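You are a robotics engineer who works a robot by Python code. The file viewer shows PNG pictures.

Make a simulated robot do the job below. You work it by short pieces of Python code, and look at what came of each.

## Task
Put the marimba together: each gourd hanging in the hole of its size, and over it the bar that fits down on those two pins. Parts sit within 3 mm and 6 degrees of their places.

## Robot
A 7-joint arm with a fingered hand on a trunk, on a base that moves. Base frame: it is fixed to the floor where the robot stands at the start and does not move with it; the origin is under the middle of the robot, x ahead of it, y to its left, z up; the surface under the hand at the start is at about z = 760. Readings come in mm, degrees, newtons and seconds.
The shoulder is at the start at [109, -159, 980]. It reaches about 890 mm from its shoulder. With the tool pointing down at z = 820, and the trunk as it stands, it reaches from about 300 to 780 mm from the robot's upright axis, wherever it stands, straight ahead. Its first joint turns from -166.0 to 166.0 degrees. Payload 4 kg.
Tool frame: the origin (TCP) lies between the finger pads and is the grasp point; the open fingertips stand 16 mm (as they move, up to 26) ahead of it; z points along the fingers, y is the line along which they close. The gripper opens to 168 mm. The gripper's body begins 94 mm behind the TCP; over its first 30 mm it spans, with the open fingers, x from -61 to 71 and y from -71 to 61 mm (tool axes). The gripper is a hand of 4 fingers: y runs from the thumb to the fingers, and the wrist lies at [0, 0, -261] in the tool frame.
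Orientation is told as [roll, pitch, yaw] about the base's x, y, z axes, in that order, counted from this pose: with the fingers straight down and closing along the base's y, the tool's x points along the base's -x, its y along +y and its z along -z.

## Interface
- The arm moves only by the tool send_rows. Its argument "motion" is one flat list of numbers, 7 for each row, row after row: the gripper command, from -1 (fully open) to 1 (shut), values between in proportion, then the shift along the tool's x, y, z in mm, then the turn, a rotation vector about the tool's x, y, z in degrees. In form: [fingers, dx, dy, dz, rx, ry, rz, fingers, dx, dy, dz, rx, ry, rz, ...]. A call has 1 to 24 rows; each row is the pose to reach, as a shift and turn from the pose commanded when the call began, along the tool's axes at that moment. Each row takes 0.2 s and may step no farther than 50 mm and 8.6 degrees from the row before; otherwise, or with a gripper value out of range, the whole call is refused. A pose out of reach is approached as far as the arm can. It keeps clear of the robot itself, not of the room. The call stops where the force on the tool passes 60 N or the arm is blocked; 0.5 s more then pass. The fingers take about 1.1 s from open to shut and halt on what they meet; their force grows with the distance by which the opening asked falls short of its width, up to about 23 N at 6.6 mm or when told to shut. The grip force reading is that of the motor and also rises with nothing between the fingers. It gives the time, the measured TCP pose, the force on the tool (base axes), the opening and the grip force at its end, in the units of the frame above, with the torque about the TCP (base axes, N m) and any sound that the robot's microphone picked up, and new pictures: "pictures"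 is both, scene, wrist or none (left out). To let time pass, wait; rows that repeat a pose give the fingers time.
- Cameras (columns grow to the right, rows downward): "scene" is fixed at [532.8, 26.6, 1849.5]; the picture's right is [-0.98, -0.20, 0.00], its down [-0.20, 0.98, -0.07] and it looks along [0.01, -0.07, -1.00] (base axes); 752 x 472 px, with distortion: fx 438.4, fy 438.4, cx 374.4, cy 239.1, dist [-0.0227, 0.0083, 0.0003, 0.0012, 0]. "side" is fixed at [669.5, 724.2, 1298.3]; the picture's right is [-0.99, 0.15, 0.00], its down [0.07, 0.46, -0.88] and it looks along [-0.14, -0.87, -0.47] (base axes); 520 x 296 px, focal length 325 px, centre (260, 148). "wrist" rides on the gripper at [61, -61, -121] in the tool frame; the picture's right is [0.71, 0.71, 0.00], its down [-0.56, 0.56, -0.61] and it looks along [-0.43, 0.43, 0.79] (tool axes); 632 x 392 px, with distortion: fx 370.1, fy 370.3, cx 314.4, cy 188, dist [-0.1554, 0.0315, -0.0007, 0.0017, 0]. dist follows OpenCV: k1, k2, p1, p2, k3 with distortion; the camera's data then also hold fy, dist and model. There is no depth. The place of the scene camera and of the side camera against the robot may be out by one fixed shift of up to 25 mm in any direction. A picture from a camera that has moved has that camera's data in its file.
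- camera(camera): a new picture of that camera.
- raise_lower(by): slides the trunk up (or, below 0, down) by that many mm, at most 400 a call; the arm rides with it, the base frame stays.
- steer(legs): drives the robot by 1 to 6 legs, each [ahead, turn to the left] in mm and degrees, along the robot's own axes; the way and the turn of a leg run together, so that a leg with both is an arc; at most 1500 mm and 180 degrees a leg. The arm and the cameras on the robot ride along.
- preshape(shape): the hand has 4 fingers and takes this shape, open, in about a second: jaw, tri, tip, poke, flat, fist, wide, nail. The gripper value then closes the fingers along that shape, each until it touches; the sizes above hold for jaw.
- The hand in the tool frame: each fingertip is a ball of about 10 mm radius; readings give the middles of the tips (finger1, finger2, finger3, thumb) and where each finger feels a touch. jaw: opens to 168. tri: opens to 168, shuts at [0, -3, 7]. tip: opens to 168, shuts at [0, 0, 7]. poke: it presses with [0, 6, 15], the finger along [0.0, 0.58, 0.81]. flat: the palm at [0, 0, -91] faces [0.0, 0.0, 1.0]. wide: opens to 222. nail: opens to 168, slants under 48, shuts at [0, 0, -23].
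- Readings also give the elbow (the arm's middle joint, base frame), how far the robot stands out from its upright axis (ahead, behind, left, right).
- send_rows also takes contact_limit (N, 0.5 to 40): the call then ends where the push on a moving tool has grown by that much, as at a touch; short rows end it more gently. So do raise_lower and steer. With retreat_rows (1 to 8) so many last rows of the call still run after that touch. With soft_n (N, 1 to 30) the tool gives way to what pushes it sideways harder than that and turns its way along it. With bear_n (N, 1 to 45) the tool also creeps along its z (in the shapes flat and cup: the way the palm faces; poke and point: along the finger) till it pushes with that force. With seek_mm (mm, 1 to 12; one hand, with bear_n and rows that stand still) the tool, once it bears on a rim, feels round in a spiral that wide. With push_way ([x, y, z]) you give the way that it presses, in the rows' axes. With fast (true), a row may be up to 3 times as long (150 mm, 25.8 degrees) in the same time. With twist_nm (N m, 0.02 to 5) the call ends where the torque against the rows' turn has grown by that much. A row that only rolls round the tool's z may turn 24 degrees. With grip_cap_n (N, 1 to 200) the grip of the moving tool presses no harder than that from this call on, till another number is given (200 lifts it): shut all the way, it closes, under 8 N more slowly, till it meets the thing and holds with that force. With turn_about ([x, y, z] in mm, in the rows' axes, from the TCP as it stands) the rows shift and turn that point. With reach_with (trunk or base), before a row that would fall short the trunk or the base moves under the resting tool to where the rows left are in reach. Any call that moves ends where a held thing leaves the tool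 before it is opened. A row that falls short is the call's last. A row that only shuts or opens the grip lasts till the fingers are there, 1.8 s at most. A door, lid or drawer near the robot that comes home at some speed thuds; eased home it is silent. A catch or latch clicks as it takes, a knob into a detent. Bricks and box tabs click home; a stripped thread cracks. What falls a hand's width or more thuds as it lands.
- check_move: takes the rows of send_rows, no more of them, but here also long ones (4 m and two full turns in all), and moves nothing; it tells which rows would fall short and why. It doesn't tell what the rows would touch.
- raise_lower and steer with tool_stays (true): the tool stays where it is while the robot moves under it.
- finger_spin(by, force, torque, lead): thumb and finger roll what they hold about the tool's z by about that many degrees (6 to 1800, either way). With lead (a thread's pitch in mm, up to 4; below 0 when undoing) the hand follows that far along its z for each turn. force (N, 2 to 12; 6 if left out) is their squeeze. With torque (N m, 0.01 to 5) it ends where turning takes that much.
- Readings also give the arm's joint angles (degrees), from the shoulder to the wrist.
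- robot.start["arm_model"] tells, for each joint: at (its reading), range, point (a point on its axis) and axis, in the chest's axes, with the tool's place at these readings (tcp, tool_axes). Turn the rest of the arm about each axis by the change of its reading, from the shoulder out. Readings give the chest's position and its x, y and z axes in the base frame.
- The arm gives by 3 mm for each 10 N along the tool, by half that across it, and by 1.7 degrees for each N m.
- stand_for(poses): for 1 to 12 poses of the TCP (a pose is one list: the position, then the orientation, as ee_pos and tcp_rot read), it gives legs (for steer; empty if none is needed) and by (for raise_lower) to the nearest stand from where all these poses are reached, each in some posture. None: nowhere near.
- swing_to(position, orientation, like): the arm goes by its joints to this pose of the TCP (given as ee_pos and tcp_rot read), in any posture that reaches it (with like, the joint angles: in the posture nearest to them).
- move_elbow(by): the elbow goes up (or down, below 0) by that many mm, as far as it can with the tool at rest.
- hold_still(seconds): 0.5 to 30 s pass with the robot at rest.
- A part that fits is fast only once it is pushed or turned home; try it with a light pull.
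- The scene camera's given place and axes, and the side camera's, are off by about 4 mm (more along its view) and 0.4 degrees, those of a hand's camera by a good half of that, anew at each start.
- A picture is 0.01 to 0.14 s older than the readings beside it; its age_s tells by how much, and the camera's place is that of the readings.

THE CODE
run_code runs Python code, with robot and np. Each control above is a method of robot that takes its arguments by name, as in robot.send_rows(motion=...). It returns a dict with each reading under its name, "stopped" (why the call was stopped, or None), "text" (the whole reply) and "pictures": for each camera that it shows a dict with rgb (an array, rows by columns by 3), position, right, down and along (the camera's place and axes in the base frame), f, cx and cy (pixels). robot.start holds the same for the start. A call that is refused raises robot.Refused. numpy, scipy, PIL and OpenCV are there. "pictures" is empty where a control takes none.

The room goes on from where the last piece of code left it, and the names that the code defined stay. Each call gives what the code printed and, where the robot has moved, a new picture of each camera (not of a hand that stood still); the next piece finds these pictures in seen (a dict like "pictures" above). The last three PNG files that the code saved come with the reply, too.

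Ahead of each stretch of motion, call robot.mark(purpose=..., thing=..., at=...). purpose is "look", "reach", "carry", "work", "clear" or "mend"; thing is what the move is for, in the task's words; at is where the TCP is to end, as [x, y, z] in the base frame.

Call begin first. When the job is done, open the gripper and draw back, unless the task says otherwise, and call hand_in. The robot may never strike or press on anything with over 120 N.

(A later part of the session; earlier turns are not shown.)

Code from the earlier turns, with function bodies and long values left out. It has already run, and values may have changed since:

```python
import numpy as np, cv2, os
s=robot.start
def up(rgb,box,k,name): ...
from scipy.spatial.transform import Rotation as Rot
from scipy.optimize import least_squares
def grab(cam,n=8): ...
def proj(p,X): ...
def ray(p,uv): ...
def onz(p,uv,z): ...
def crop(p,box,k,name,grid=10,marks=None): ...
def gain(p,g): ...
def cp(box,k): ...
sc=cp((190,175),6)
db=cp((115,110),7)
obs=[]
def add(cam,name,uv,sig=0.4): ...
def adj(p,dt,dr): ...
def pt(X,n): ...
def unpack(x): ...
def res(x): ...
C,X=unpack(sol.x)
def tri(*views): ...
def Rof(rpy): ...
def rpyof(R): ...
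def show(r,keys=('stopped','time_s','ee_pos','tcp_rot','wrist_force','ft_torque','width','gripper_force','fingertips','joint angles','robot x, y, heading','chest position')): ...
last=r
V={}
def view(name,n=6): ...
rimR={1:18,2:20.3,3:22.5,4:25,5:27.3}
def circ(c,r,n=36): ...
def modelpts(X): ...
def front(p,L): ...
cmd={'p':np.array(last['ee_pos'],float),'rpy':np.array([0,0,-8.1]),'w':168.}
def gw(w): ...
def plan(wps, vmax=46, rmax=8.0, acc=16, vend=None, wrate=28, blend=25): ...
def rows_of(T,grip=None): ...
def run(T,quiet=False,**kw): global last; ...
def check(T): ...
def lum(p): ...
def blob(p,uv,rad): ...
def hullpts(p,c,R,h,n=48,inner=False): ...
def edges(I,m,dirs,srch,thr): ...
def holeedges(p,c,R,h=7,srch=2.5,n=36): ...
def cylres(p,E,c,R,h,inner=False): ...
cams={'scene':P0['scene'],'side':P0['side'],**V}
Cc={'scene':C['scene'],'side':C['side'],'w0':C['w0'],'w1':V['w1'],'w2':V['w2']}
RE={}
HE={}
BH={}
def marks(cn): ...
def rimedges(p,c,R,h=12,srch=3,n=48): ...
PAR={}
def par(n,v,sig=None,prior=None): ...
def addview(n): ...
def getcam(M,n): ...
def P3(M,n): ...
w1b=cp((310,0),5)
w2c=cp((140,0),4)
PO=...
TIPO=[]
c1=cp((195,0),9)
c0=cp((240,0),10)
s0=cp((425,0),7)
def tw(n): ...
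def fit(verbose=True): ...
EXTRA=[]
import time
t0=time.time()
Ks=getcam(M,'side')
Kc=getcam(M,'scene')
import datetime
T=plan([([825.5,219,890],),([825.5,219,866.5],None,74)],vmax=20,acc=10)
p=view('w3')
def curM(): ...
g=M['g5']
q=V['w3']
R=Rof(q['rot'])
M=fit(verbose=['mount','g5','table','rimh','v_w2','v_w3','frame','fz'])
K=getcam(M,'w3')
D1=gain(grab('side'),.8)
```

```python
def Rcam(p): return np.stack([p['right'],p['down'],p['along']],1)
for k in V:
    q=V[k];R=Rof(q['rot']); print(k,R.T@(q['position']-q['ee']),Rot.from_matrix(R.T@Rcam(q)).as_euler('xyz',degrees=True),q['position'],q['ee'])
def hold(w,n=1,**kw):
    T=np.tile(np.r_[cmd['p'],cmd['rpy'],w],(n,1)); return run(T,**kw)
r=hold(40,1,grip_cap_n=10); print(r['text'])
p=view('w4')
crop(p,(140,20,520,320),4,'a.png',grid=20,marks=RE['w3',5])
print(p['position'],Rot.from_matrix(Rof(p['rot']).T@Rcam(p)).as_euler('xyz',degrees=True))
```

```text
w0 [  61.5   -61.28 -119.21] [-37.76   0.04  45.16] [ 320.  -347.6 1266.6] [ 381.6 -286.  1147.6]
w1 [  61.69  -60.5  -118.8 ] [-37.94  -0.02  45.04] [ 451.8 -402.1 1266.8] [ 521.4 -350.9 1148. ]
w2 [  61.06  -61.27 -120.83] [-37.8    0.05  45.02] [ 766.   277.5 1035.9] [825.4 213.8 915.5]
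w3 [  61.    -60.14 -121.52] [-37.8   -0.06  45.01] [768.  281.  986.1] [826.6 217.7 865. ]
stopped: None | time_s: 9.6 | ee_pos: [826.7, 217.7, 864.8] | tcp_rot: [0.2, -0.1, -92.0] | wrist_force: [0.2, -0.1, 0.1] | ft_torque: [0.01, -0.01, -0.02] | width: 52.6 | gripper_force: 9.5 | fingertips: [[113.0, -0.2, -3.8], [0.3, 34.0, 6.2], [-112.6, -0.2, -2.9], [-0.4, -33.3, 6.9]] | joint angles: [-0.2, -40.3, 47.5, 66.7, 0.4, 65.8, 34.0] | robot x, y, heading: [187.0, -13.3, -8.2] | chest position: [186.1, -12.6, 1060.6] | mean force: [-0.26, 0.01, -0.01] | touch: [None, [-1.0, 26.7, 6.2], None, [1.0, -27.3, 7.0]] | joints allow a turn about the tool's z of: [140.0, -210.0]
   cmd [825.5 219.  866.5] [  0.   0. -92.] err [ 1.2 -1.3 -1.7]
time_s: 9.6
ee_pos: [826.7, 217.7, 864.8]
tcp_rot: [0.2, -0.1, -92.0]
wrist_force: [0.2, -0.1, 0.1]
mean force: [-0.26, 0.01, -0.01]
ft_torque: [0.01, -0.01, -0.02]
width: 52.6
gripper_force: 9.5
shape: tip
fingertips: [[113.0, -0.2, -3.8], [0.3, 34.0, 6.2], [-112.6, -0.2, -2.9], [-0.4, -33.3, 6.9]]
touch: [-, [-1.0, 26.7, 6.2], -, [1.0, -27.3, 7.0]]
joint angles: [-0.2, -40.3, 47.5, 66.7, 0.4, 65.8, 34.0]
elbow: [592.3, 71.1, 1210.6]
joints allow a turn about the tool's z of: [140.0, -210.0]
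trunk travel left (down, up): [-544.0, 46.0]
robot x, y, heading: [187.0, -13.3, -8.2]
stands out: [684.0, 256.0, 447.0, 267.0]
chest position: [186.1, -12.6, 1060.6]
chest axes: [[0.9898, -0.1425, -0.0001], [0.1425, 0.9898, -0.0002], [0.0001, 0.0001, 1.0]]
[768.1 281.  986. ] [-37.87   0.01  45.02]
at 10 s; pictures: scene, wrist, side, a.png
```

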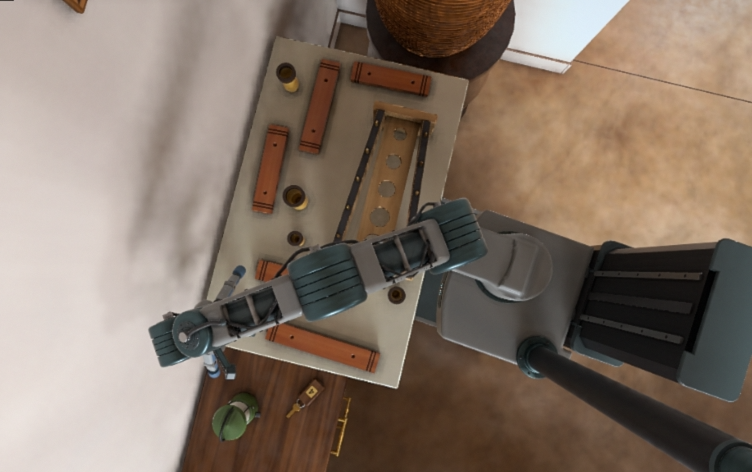

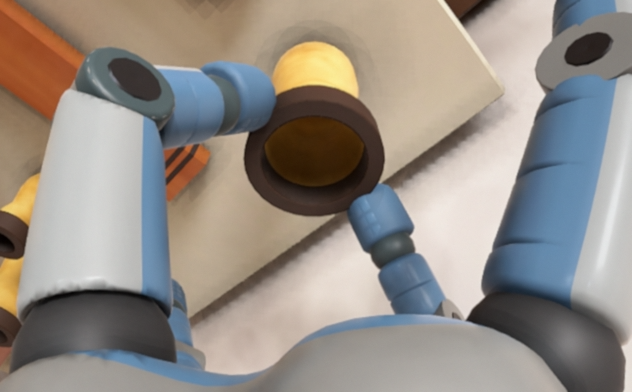

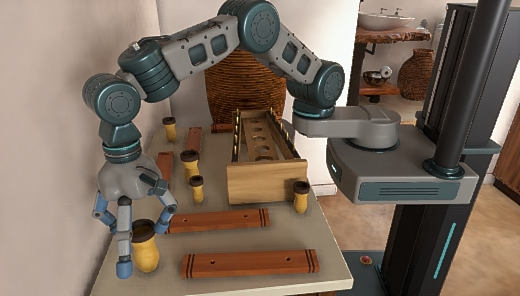

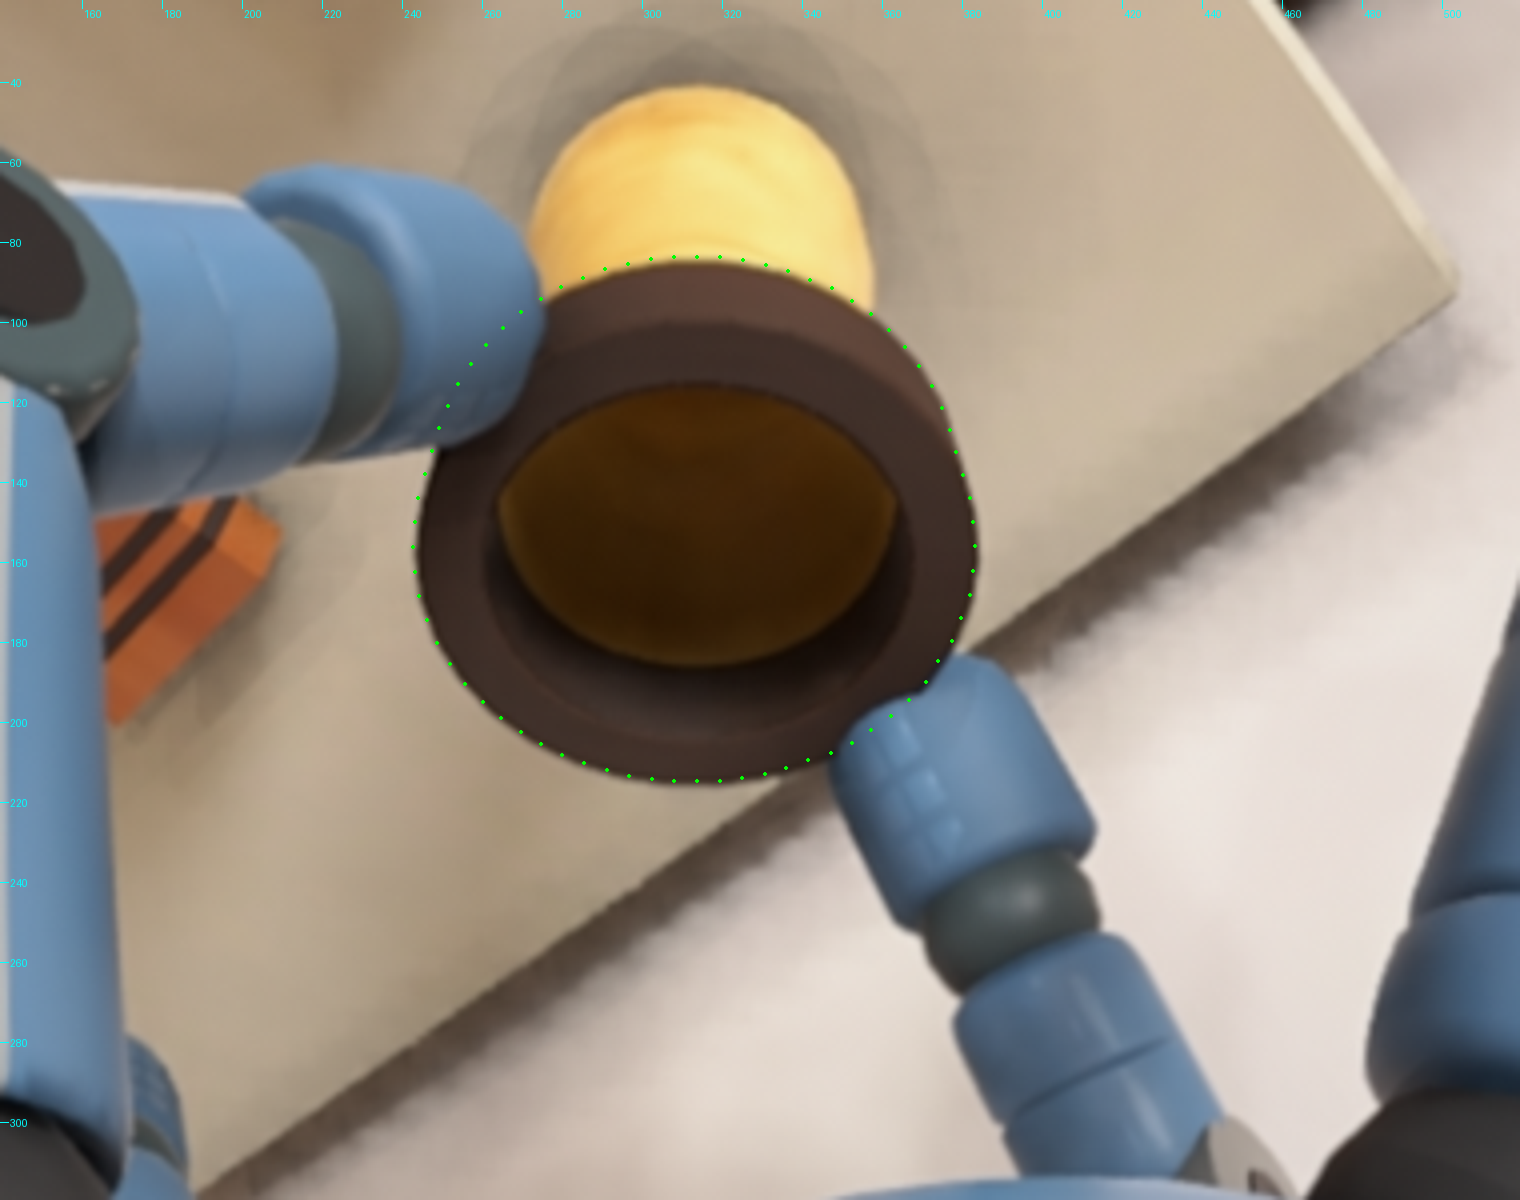

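```python
H5=P3(M,'H5'); print(H5)
robot.mark(purpose='carry',thing='largest gourd',at=[H5[0],H5[1],877])
T=plan([([822,216,930],),([760,165,1022],),([H5[0]+10,H5[1]+8,1022],),([H5[0],H5[1],990],)],blend=[30,60,20],vmax=42)
c=check(T)
if 'every row is in reach' in c['text']:
    run(T); p=view('w5'); addview('w5'); M=curM(); K=getcam(M,'w5')
    def allpts(M,gs=(),bs=()):
        L=[P3(M,a+b+str(i)) for a in 'FN' for b in 'tb' for i in range(1,6)]
        for i in range(1,6): L+=list(circ(P3(M,f'H{i}'),M['hr'][0]+M['hr'][1]*(i-3),24))
        for i in gs: L+=list(circ(M[f'g{i}'],M[f'g{i}'][3],24))
        for i in bs: L+=[P3(M,f'b{i}{e}') for e in('a','b','a+','a-','b+','b-')]
        return np.array(L)
    crop(p,(120,0,520,320),4,'a.png',grid=20,marks=proj(K,front(K,allpts(M,[1,2,3,4],[1,2,3,4,5]))))
    D1=gain(grab('side'),.8); crop(D1,(200,60,340,220),8,'c.png')
```

```text
[542.4  -11.67 859.29]
14 rows; every row is in reach
fingertips at the last pose, as now bent (base frame): [[547.0, 101.0, 994.0], [577.0, -13.0, 984.0], [539.0, -124.0, 993.0], [509.0, -11.0, 984.0]]
stopped: None | time_s: 12.8 | ee_pos: [542.7, -12.1, 989.4] | tcp_rot: [0.3, -0.1, -92.0] | wrist_force: [-0.2, -0.8, -1.1] | ft_torque: [-0.02, 0.01, 0.01] | width: 52.1 | gripper_force: 10.6 | fingertips: [[96.6, 0.2, 4.9], [0.3, 34.0, 6.2], [-98.5, -0.3, 5.0], [-0.4, -33.3, 6.9]] | joint angles: [32.2, -75.4, -24.3, 134.1, 0.6, 70.0, 36.4] | robot x, y, heading: [187.0, -13.3, -8.2] | chest position: [185.7, -13.0, 1059.2] | touch: [None, [-1.6, 26.2, 5.5], None, [0.7, -27.1, 6.0]] | joints allow a turn about the tool's z of: [140.0, -210.0]
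   cmd [542.4  -11.67 990.  ] [  0.   0. -92.] err [ 0.3  -0.43 -0.6 ]
at 13 s; pictures: scene, wrist, side, a.png, c.png
```

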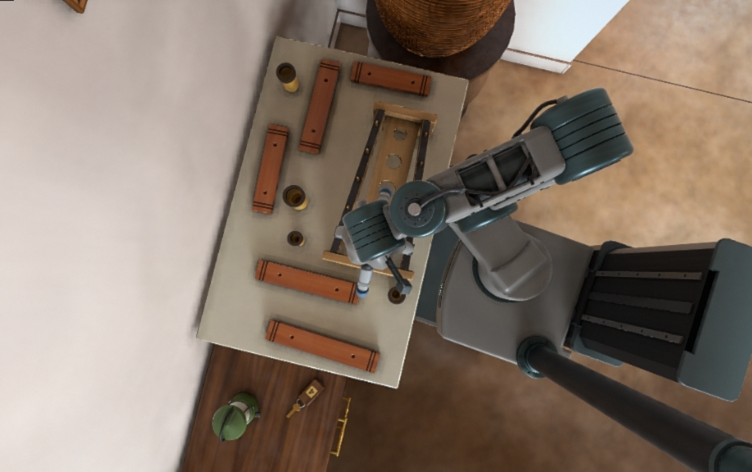

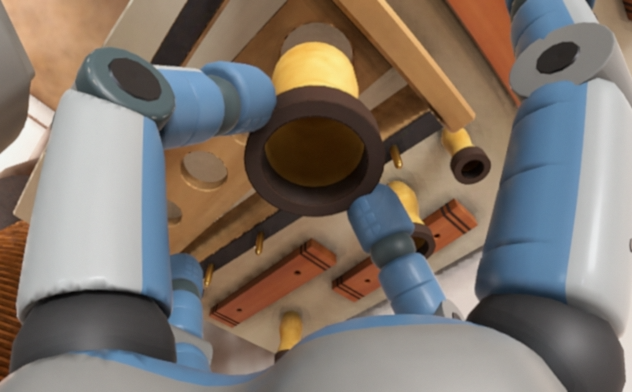

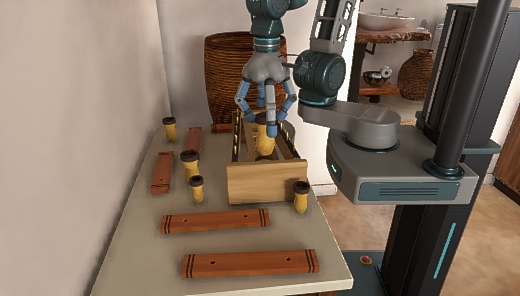

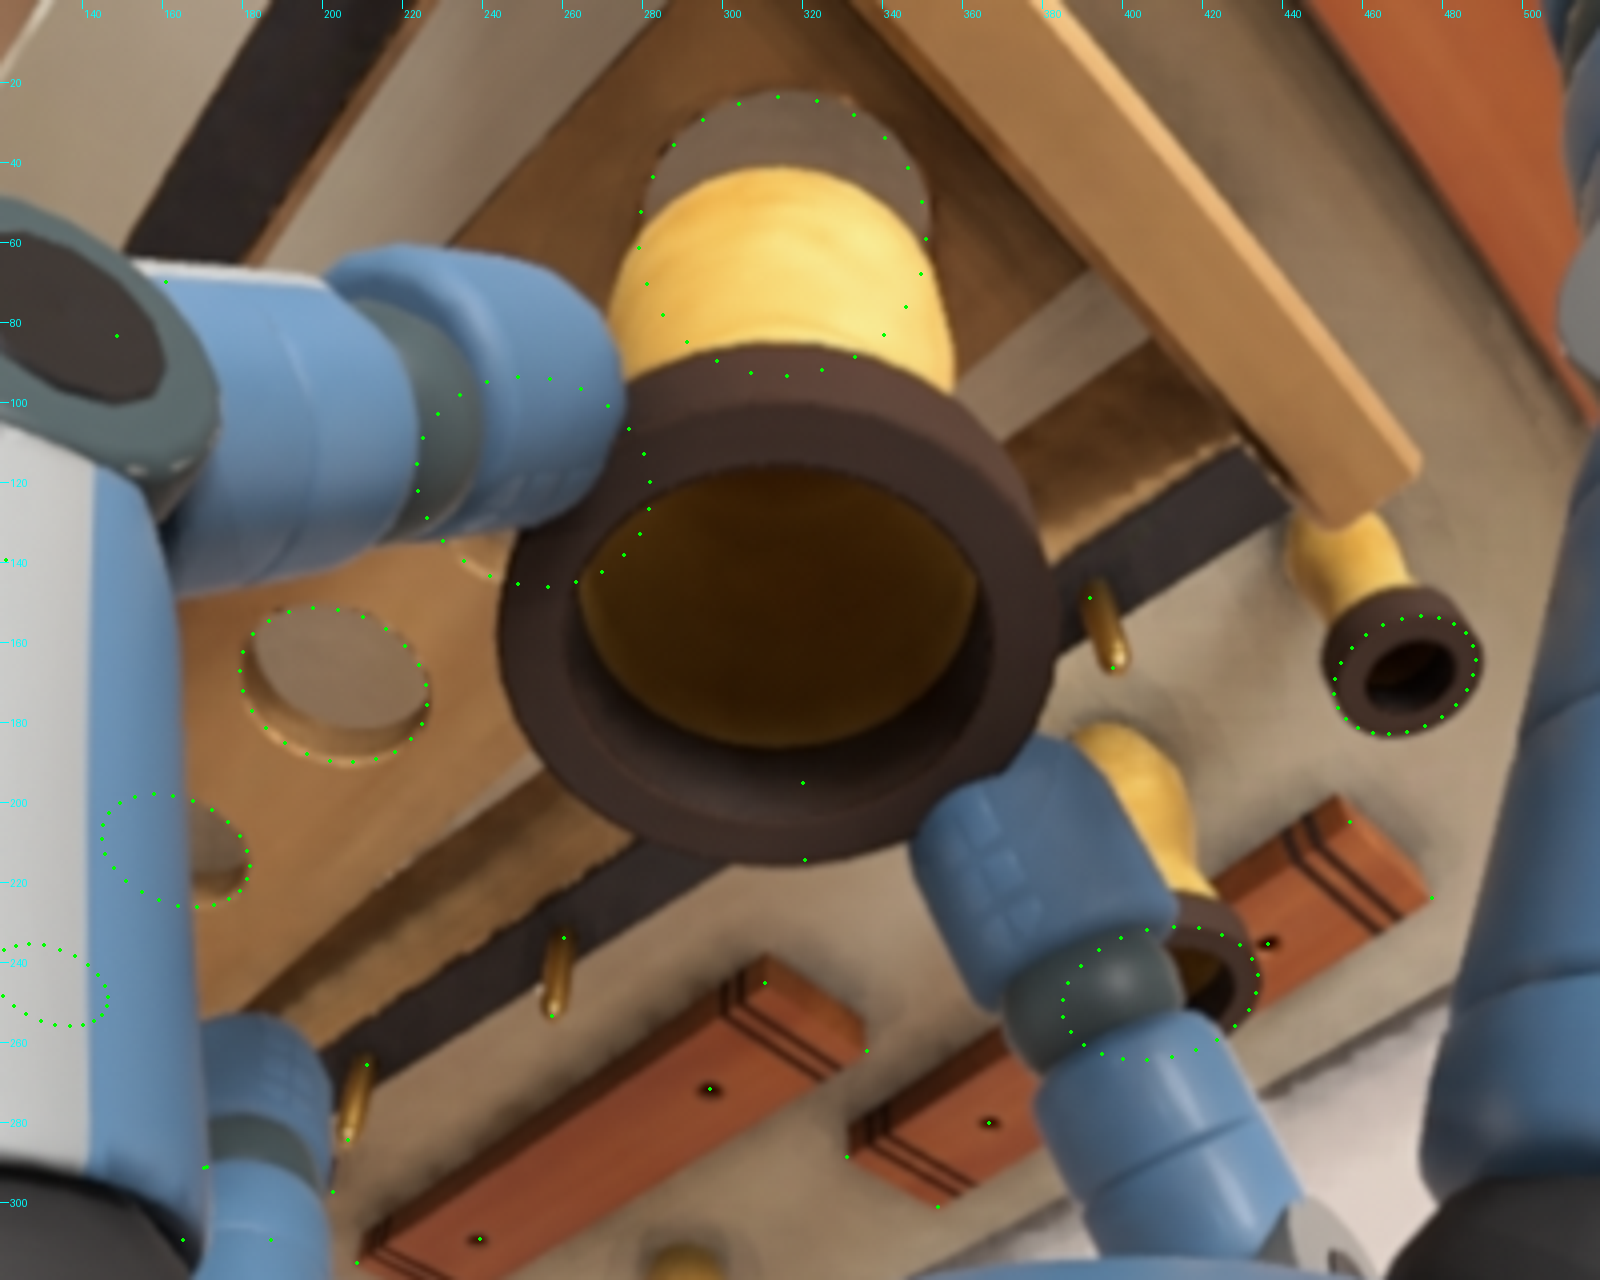

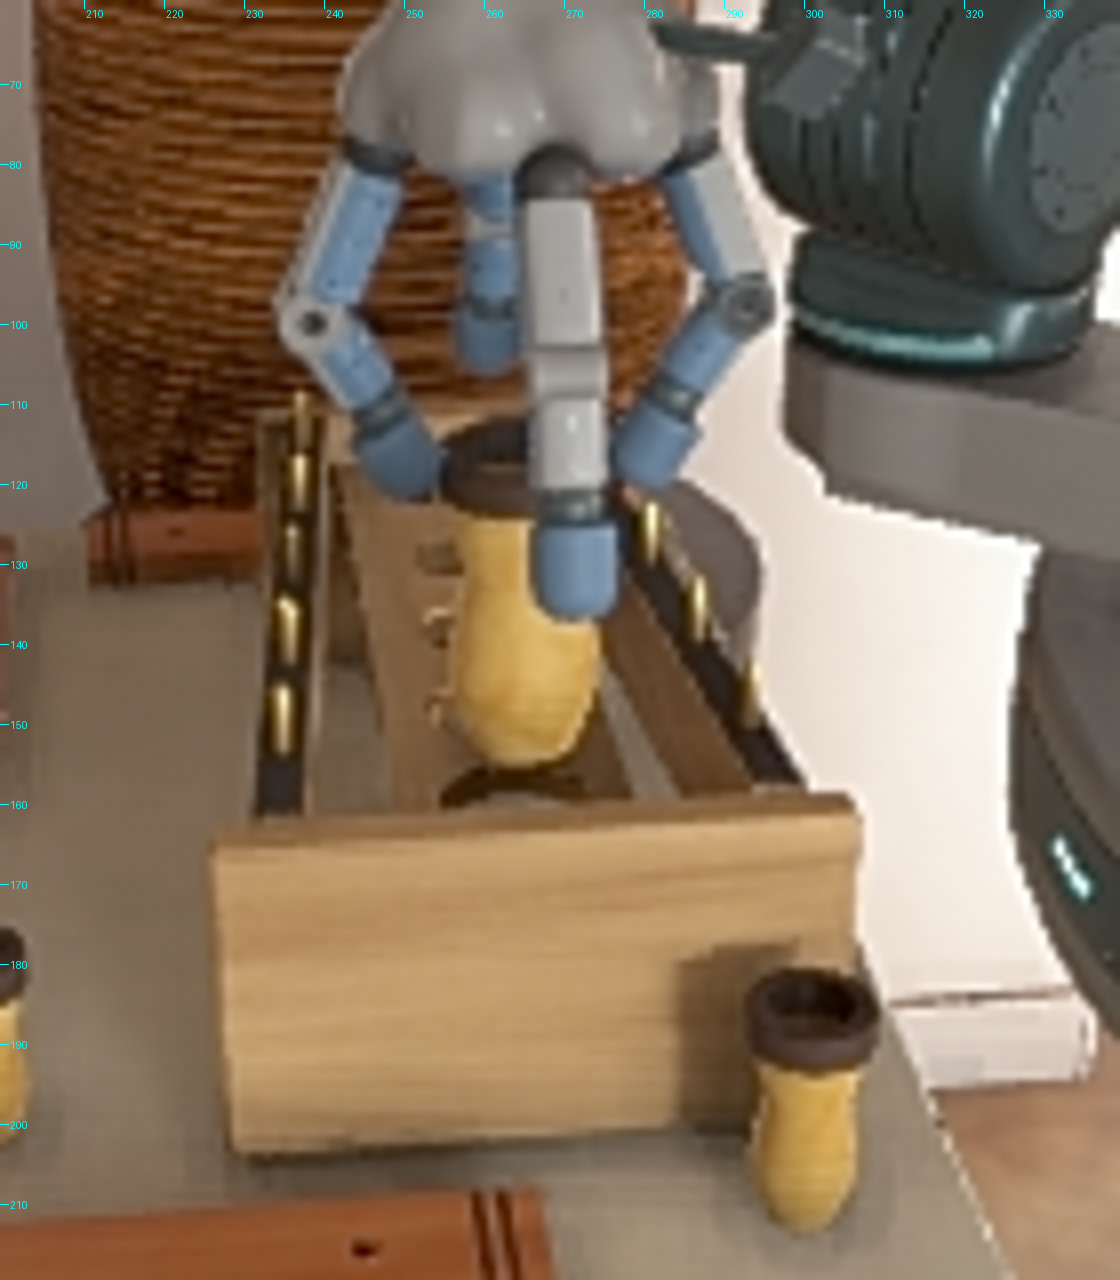

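```python
c5=cp((120,0),4)
def addblobs(vn,L,rad=4.5):
    K=getcam(curM(),vn)
    for n in L:
        q=blob(cams[vn],proj(K,P3(curM(),n))[0],rad)
        if q is not None: BH[vn,n]=q
addblobs('w5',['b3a','b3b','b2a','b2b'],4)
HE['w5',3]=holeedges(K,P3(M,'H3'),19.9,h=9.5,srch=2.5)
E=holeedges(K,P3(M,'H5'),24.6,h=9.5,srch=3.5,n=60); HE['w5',5]=E[E[:,1]<50]
RE['w5',1]=rimedges(K,M['g1'][:3],17.5,srch=2.5)
for n,q in dict(Ft5=(1115,663),Ft3=(553,1008),Ft2=(346,1135)).items(): PO.append(('w5',n,np.array(c5(*q)),.8))
M=fit(verbose=['mount','g1','table','rimh','frame','fz','hr','v_w5'])
K=getcam(M,'w5'); H5=P3(M,'H5'); print('H5',H5)
# gourd in hand
def fitrim(K,c,R,h=12.4,srch=4,excl=None,fixR=True):
    x=np.r_[c,R]
    for it in range(2):
        E=rimedges(K,x[:3],x[3],srch=srch if it==0 else 2,n=90)
        if excl is not None: E=E[[not excl(e) for e in E]]
        so=least_squares(lambda y:np.r_[cylres(K,E,y[:3],y[3],h),(y[3]-R)/(.01 if fixR else 2)],x,loss='cauchy',f_scale=.4); x=so.x
    return x,E,np.median(np.abs(so.fun))
gh,E,e=fitrim(K,[542,-12,988.5],M['g5'][3]); print('in hand',gh,e,'ee',last['ee_pos'])
crop(V['w5'],(120,0,520,320),4,'a.png',grid=20,marks=np.r_[marks('w5'),E,proj(K,circ(gh[:3]-[0,0,68],23,30))])
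```

```text
cost 85.05765503458224
mount [-2.71  2.59  0.88 -0.1   0.05 -0.26] +- [1.08 1.02 1.99 0.08 0.09 0.13]
frame [ 538.17 -142.67   -2.19   66.2    67.      5.48] +- [0.71 0.65 0.13 0.18 0.17 0.08]
fz [859.76  10.55 885.07 906.93] +- [2.12 0.82 2.11 2.06]
hr [20.13  2.36] +- [0.19 0.08]
table [762.02] +- [2.42]
rimh [12.64] +- [0.33]
g1 [726.81   8.79 831.43  17.59] +- [0.82 0.76 2.16 0.16]
v_w5 [ 0.08 -0.1  -0.13  0.02  0.04  0.04] +- [0.39 0.4  0.39 0.06 0.07 0.07]
  big ('scene', 'b4b-') [0.43 1.56]
  big ('w1', 'rim', 1) 1.0641458139664781
H5 [543.23 -10.35 859.76]
in hand [541.28 -10.73 987.96  27.77] 0.14655245236555803 ee [542.7, -12.1, 989.4]
at 13 s; pictures: a.png
```

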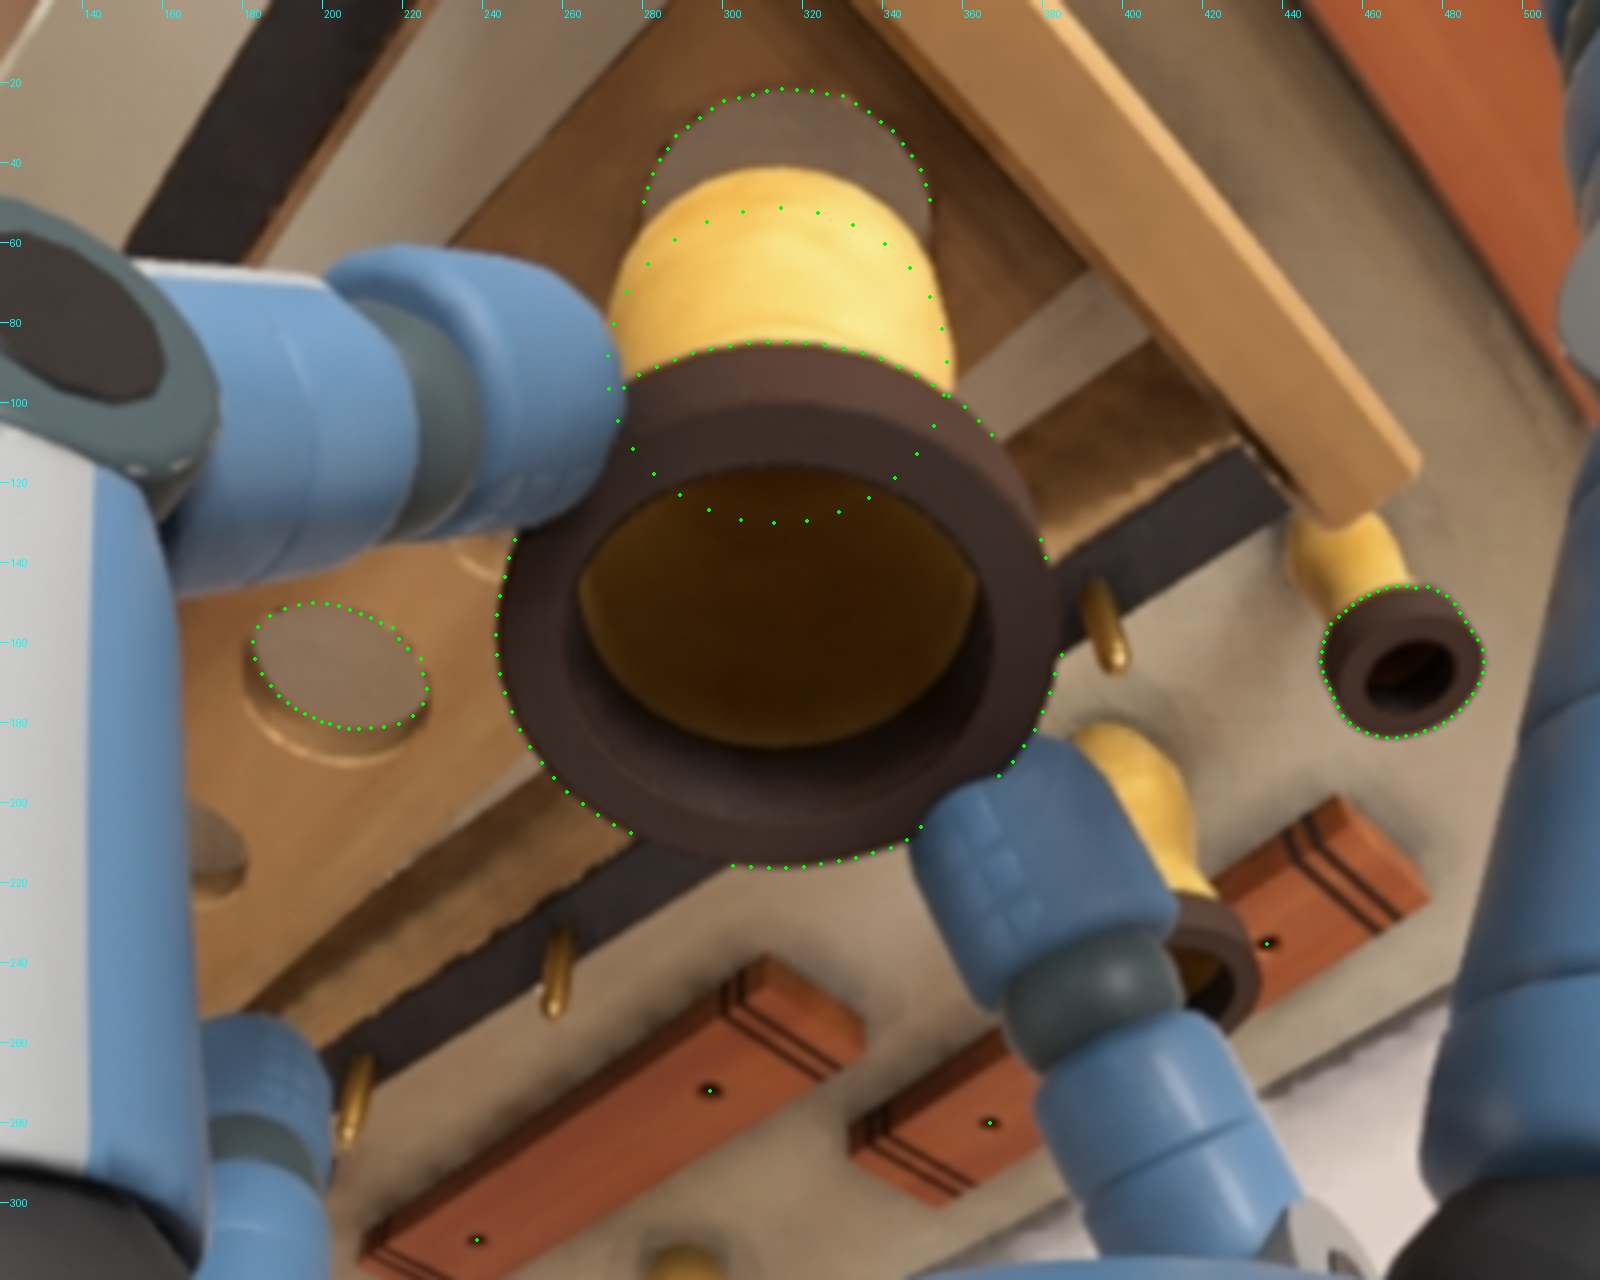

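```python
tgt=cmd['p']+[1.6,0.3,0]
T=plan([([tgt[0],tgt[1],970],),([tgt[0],tgt[1],873],)],vmax=6,acc=6,vend=3,blend=5,rmax=2,wrate=5); print(len(T))
r=run(T,contact_limit=4)
p=view('w6'); print(p['position'])
D1=gain(grab('side'),.8); crop(D1,(200,80,340,220),8,'c.png')
crop(p,(120,0,520,320),4,'a.png',grid=20)
```

```text
21
STOPPED time_s: 18.2
ee_pos: [543.6, -11.9, 877.7]
tcp_rot: [0.2, -0.1, -92.0]
wrist_force: [0.2, 0.7, 1.3]
ft_torque: [-0.01, 0.02, -0.01]
width: 52.2
gripper_force: 10.1
shape: tip
fingertips: [[96.6, 0.2, 4.9], [0.3, 34.0, 6.2], [-98.5, -0.3, 5.0], [-0.4, -33.3, 6.9]]
touch: [-, [0.4, 28.0, 7.2], -, [1.1, -28.0, 6.4]]
joint angles: [40.8, -84.5, -4.9, 142.3, 0.2, 42.6, 37.4]
elbow: [363.4, -137.1, 1323.4]
joints allow a turn about the tool's z of: [130.0, -210.0]
trunk travel left (down, up): [-544.0, 46.0]
robot x, y, heading: [187.0, -13.3, -8.2]
stands out: [437.0, 256.0, 267.0, 267.0]
chest position: [185.6, -13.1, 1059.2]
chest axes: [[0.9898, -0.1425, 0.0], [0.1425, 0.9898, 0.0001], [0.0, -0.0001, 1.0]]
stopped in row 21: the force on the tool changed by as much as was asked; the commanded pose now lies on the row's line, as far along as the tool got
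[484.6  51.  997. ]
at 18 s; pictures: scene, wrist, side, c.png, a.png
```

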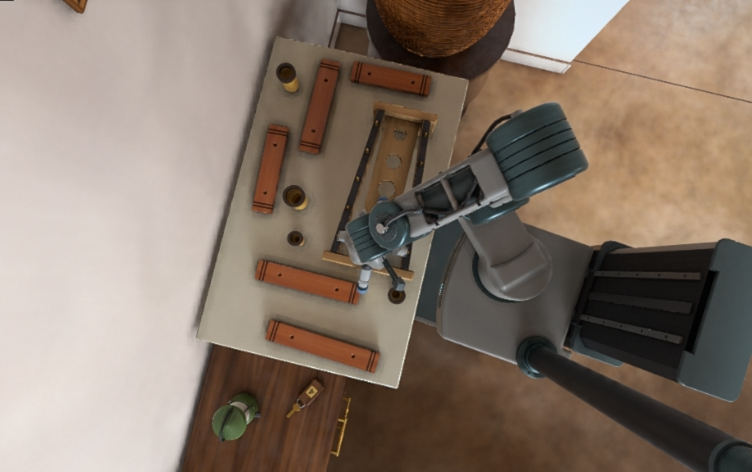

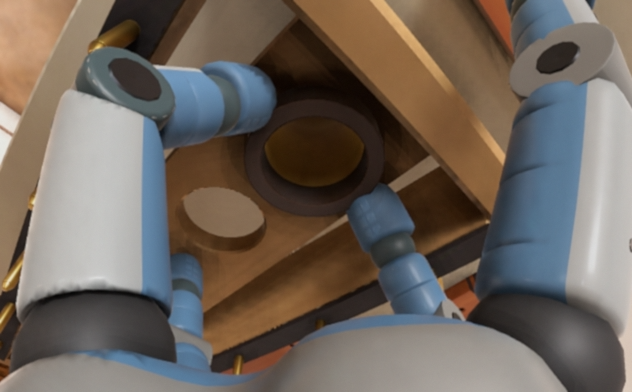

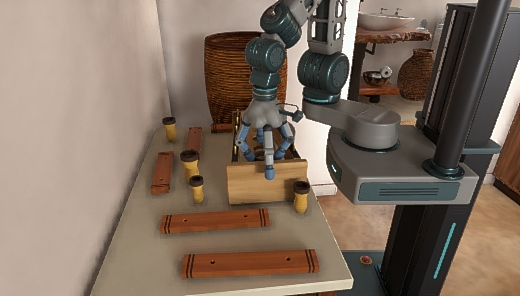

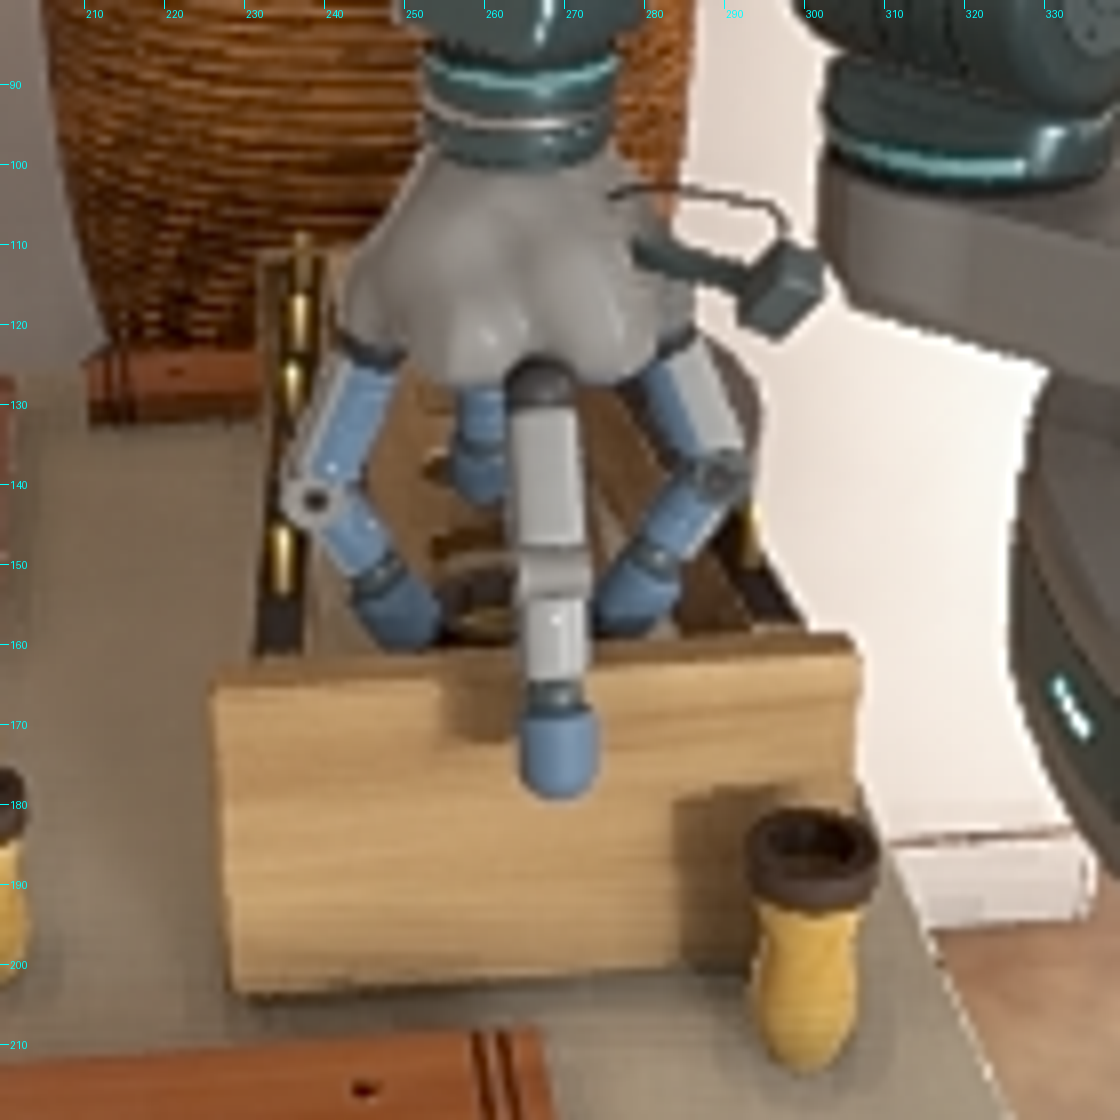

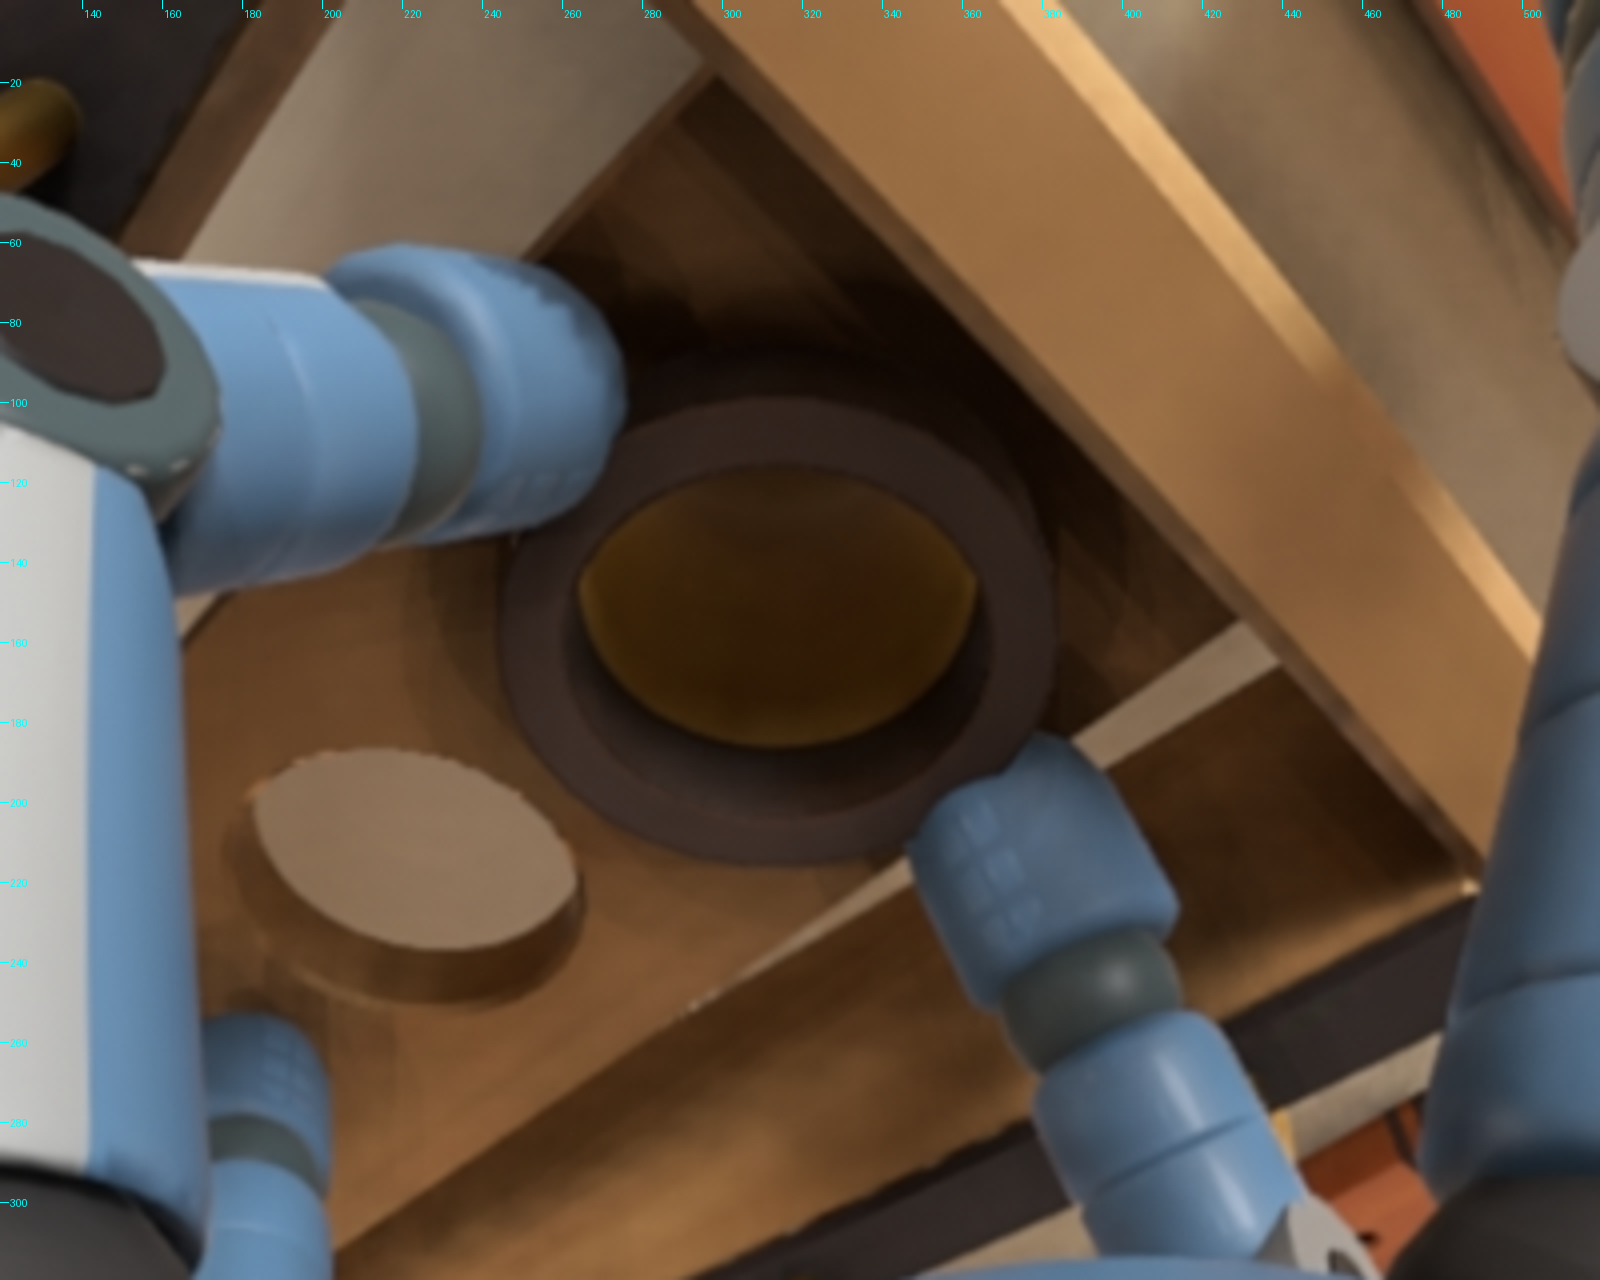

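```python
cmd['p']=np.array([tgt[0],tgt[1],876.8]); cmd['rpy']=np.array([0,0,-92.])
robot.mark(purpose='clear',thing='largest gourd',at=[570,-25,975])
T=np.array([np.r_[cmd['p']+[0,0,dz],cmd['rpy'],w] for dz,w in[(0.5,62),(0.5,64),(1,64)]])
c0_=dict(cmd); cmd['p']=T[-1][:3].copy(); cmd['w']=64
T2=plan([([tgt[0],tgt[1],930],None,66),([575,-27,980],-80,100)],blend=25)
cmd.update(c0_)
run(np.r_[T,T2])
robot.mark(purpose='reach',thing='second largest gourd',at=[745,-86,858])
last=robot.preshape(shape='jaw'); cmd['w']=168.; show(last)
p=view('w7'); addview('w7'); M=curM(); K=getcam(M,'w7')
crop(p,(120,0,520,320),4,'a.png',grid=20,marks=proj(K,front(K,np.r_[allpts(M,[1,2,3,4],[1,2,3,4,5]),circ(P3(M,'H5')+[0,0,12.6],27.9,40)])))
```

```text
stopped: None | time_s: 20.9 | ee_pos: [575.6, -29.0, 979.5] | tcp_rot: [0.2, -0.1, -80.0] | wrist_force: [0.3, -1.0, -0.5] | ft_torque: [0.02, 0.0, -0.01] | width: 99.3 | gripper_force: 0.1 | fingertips: [[123.4, 0.1, -13.4], [0.0, 58.6, 6.1], [-124.0, 0.2, -13.0], [0.4, -59.4, 7.1]] | joint angles: [42.1, -78.8, -12.6, 126.4, 0.3, 66.1, 18.3] | robot x, y, heading: [187.0, -13.3, -8.2] | chest position: [185.7, -13.0, 1059.2] | joints allow a turn about the tool's z of: [150.0, -190.0]
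   cmd [575. -27. 980.] [  0.   0. -80.] err [ 0.6 -2.  -0.5]
stopped: None | time_s: 21.9 | ee_pos: [575.4, -28.8, 979.3] | tcp_rot: [0.2, -0.2, -80.0] | wrist_force: [-0.4, -0.2, -0.3] | ft_torque: [0.04, 0.02, -0.01] | width: 167.3 | gripper_force: 0.1 | fingertips: [[94.5, 0.3, 6.3], [0.6, 92.1, 6.7], [-93.3, 0.0, 5.7], [-0.5, -92.4, 7.3]] | joint angles: [42.0, -78.9, -12.6, 126.4, 0.5, 66.0, 18.3] | robot x, y, heading: [187.0, -13.3, -8.2] | chest position: [185.7, -13.0, 1059.2]
at 22 s; pictures: scene, wrist, side, a.png
```

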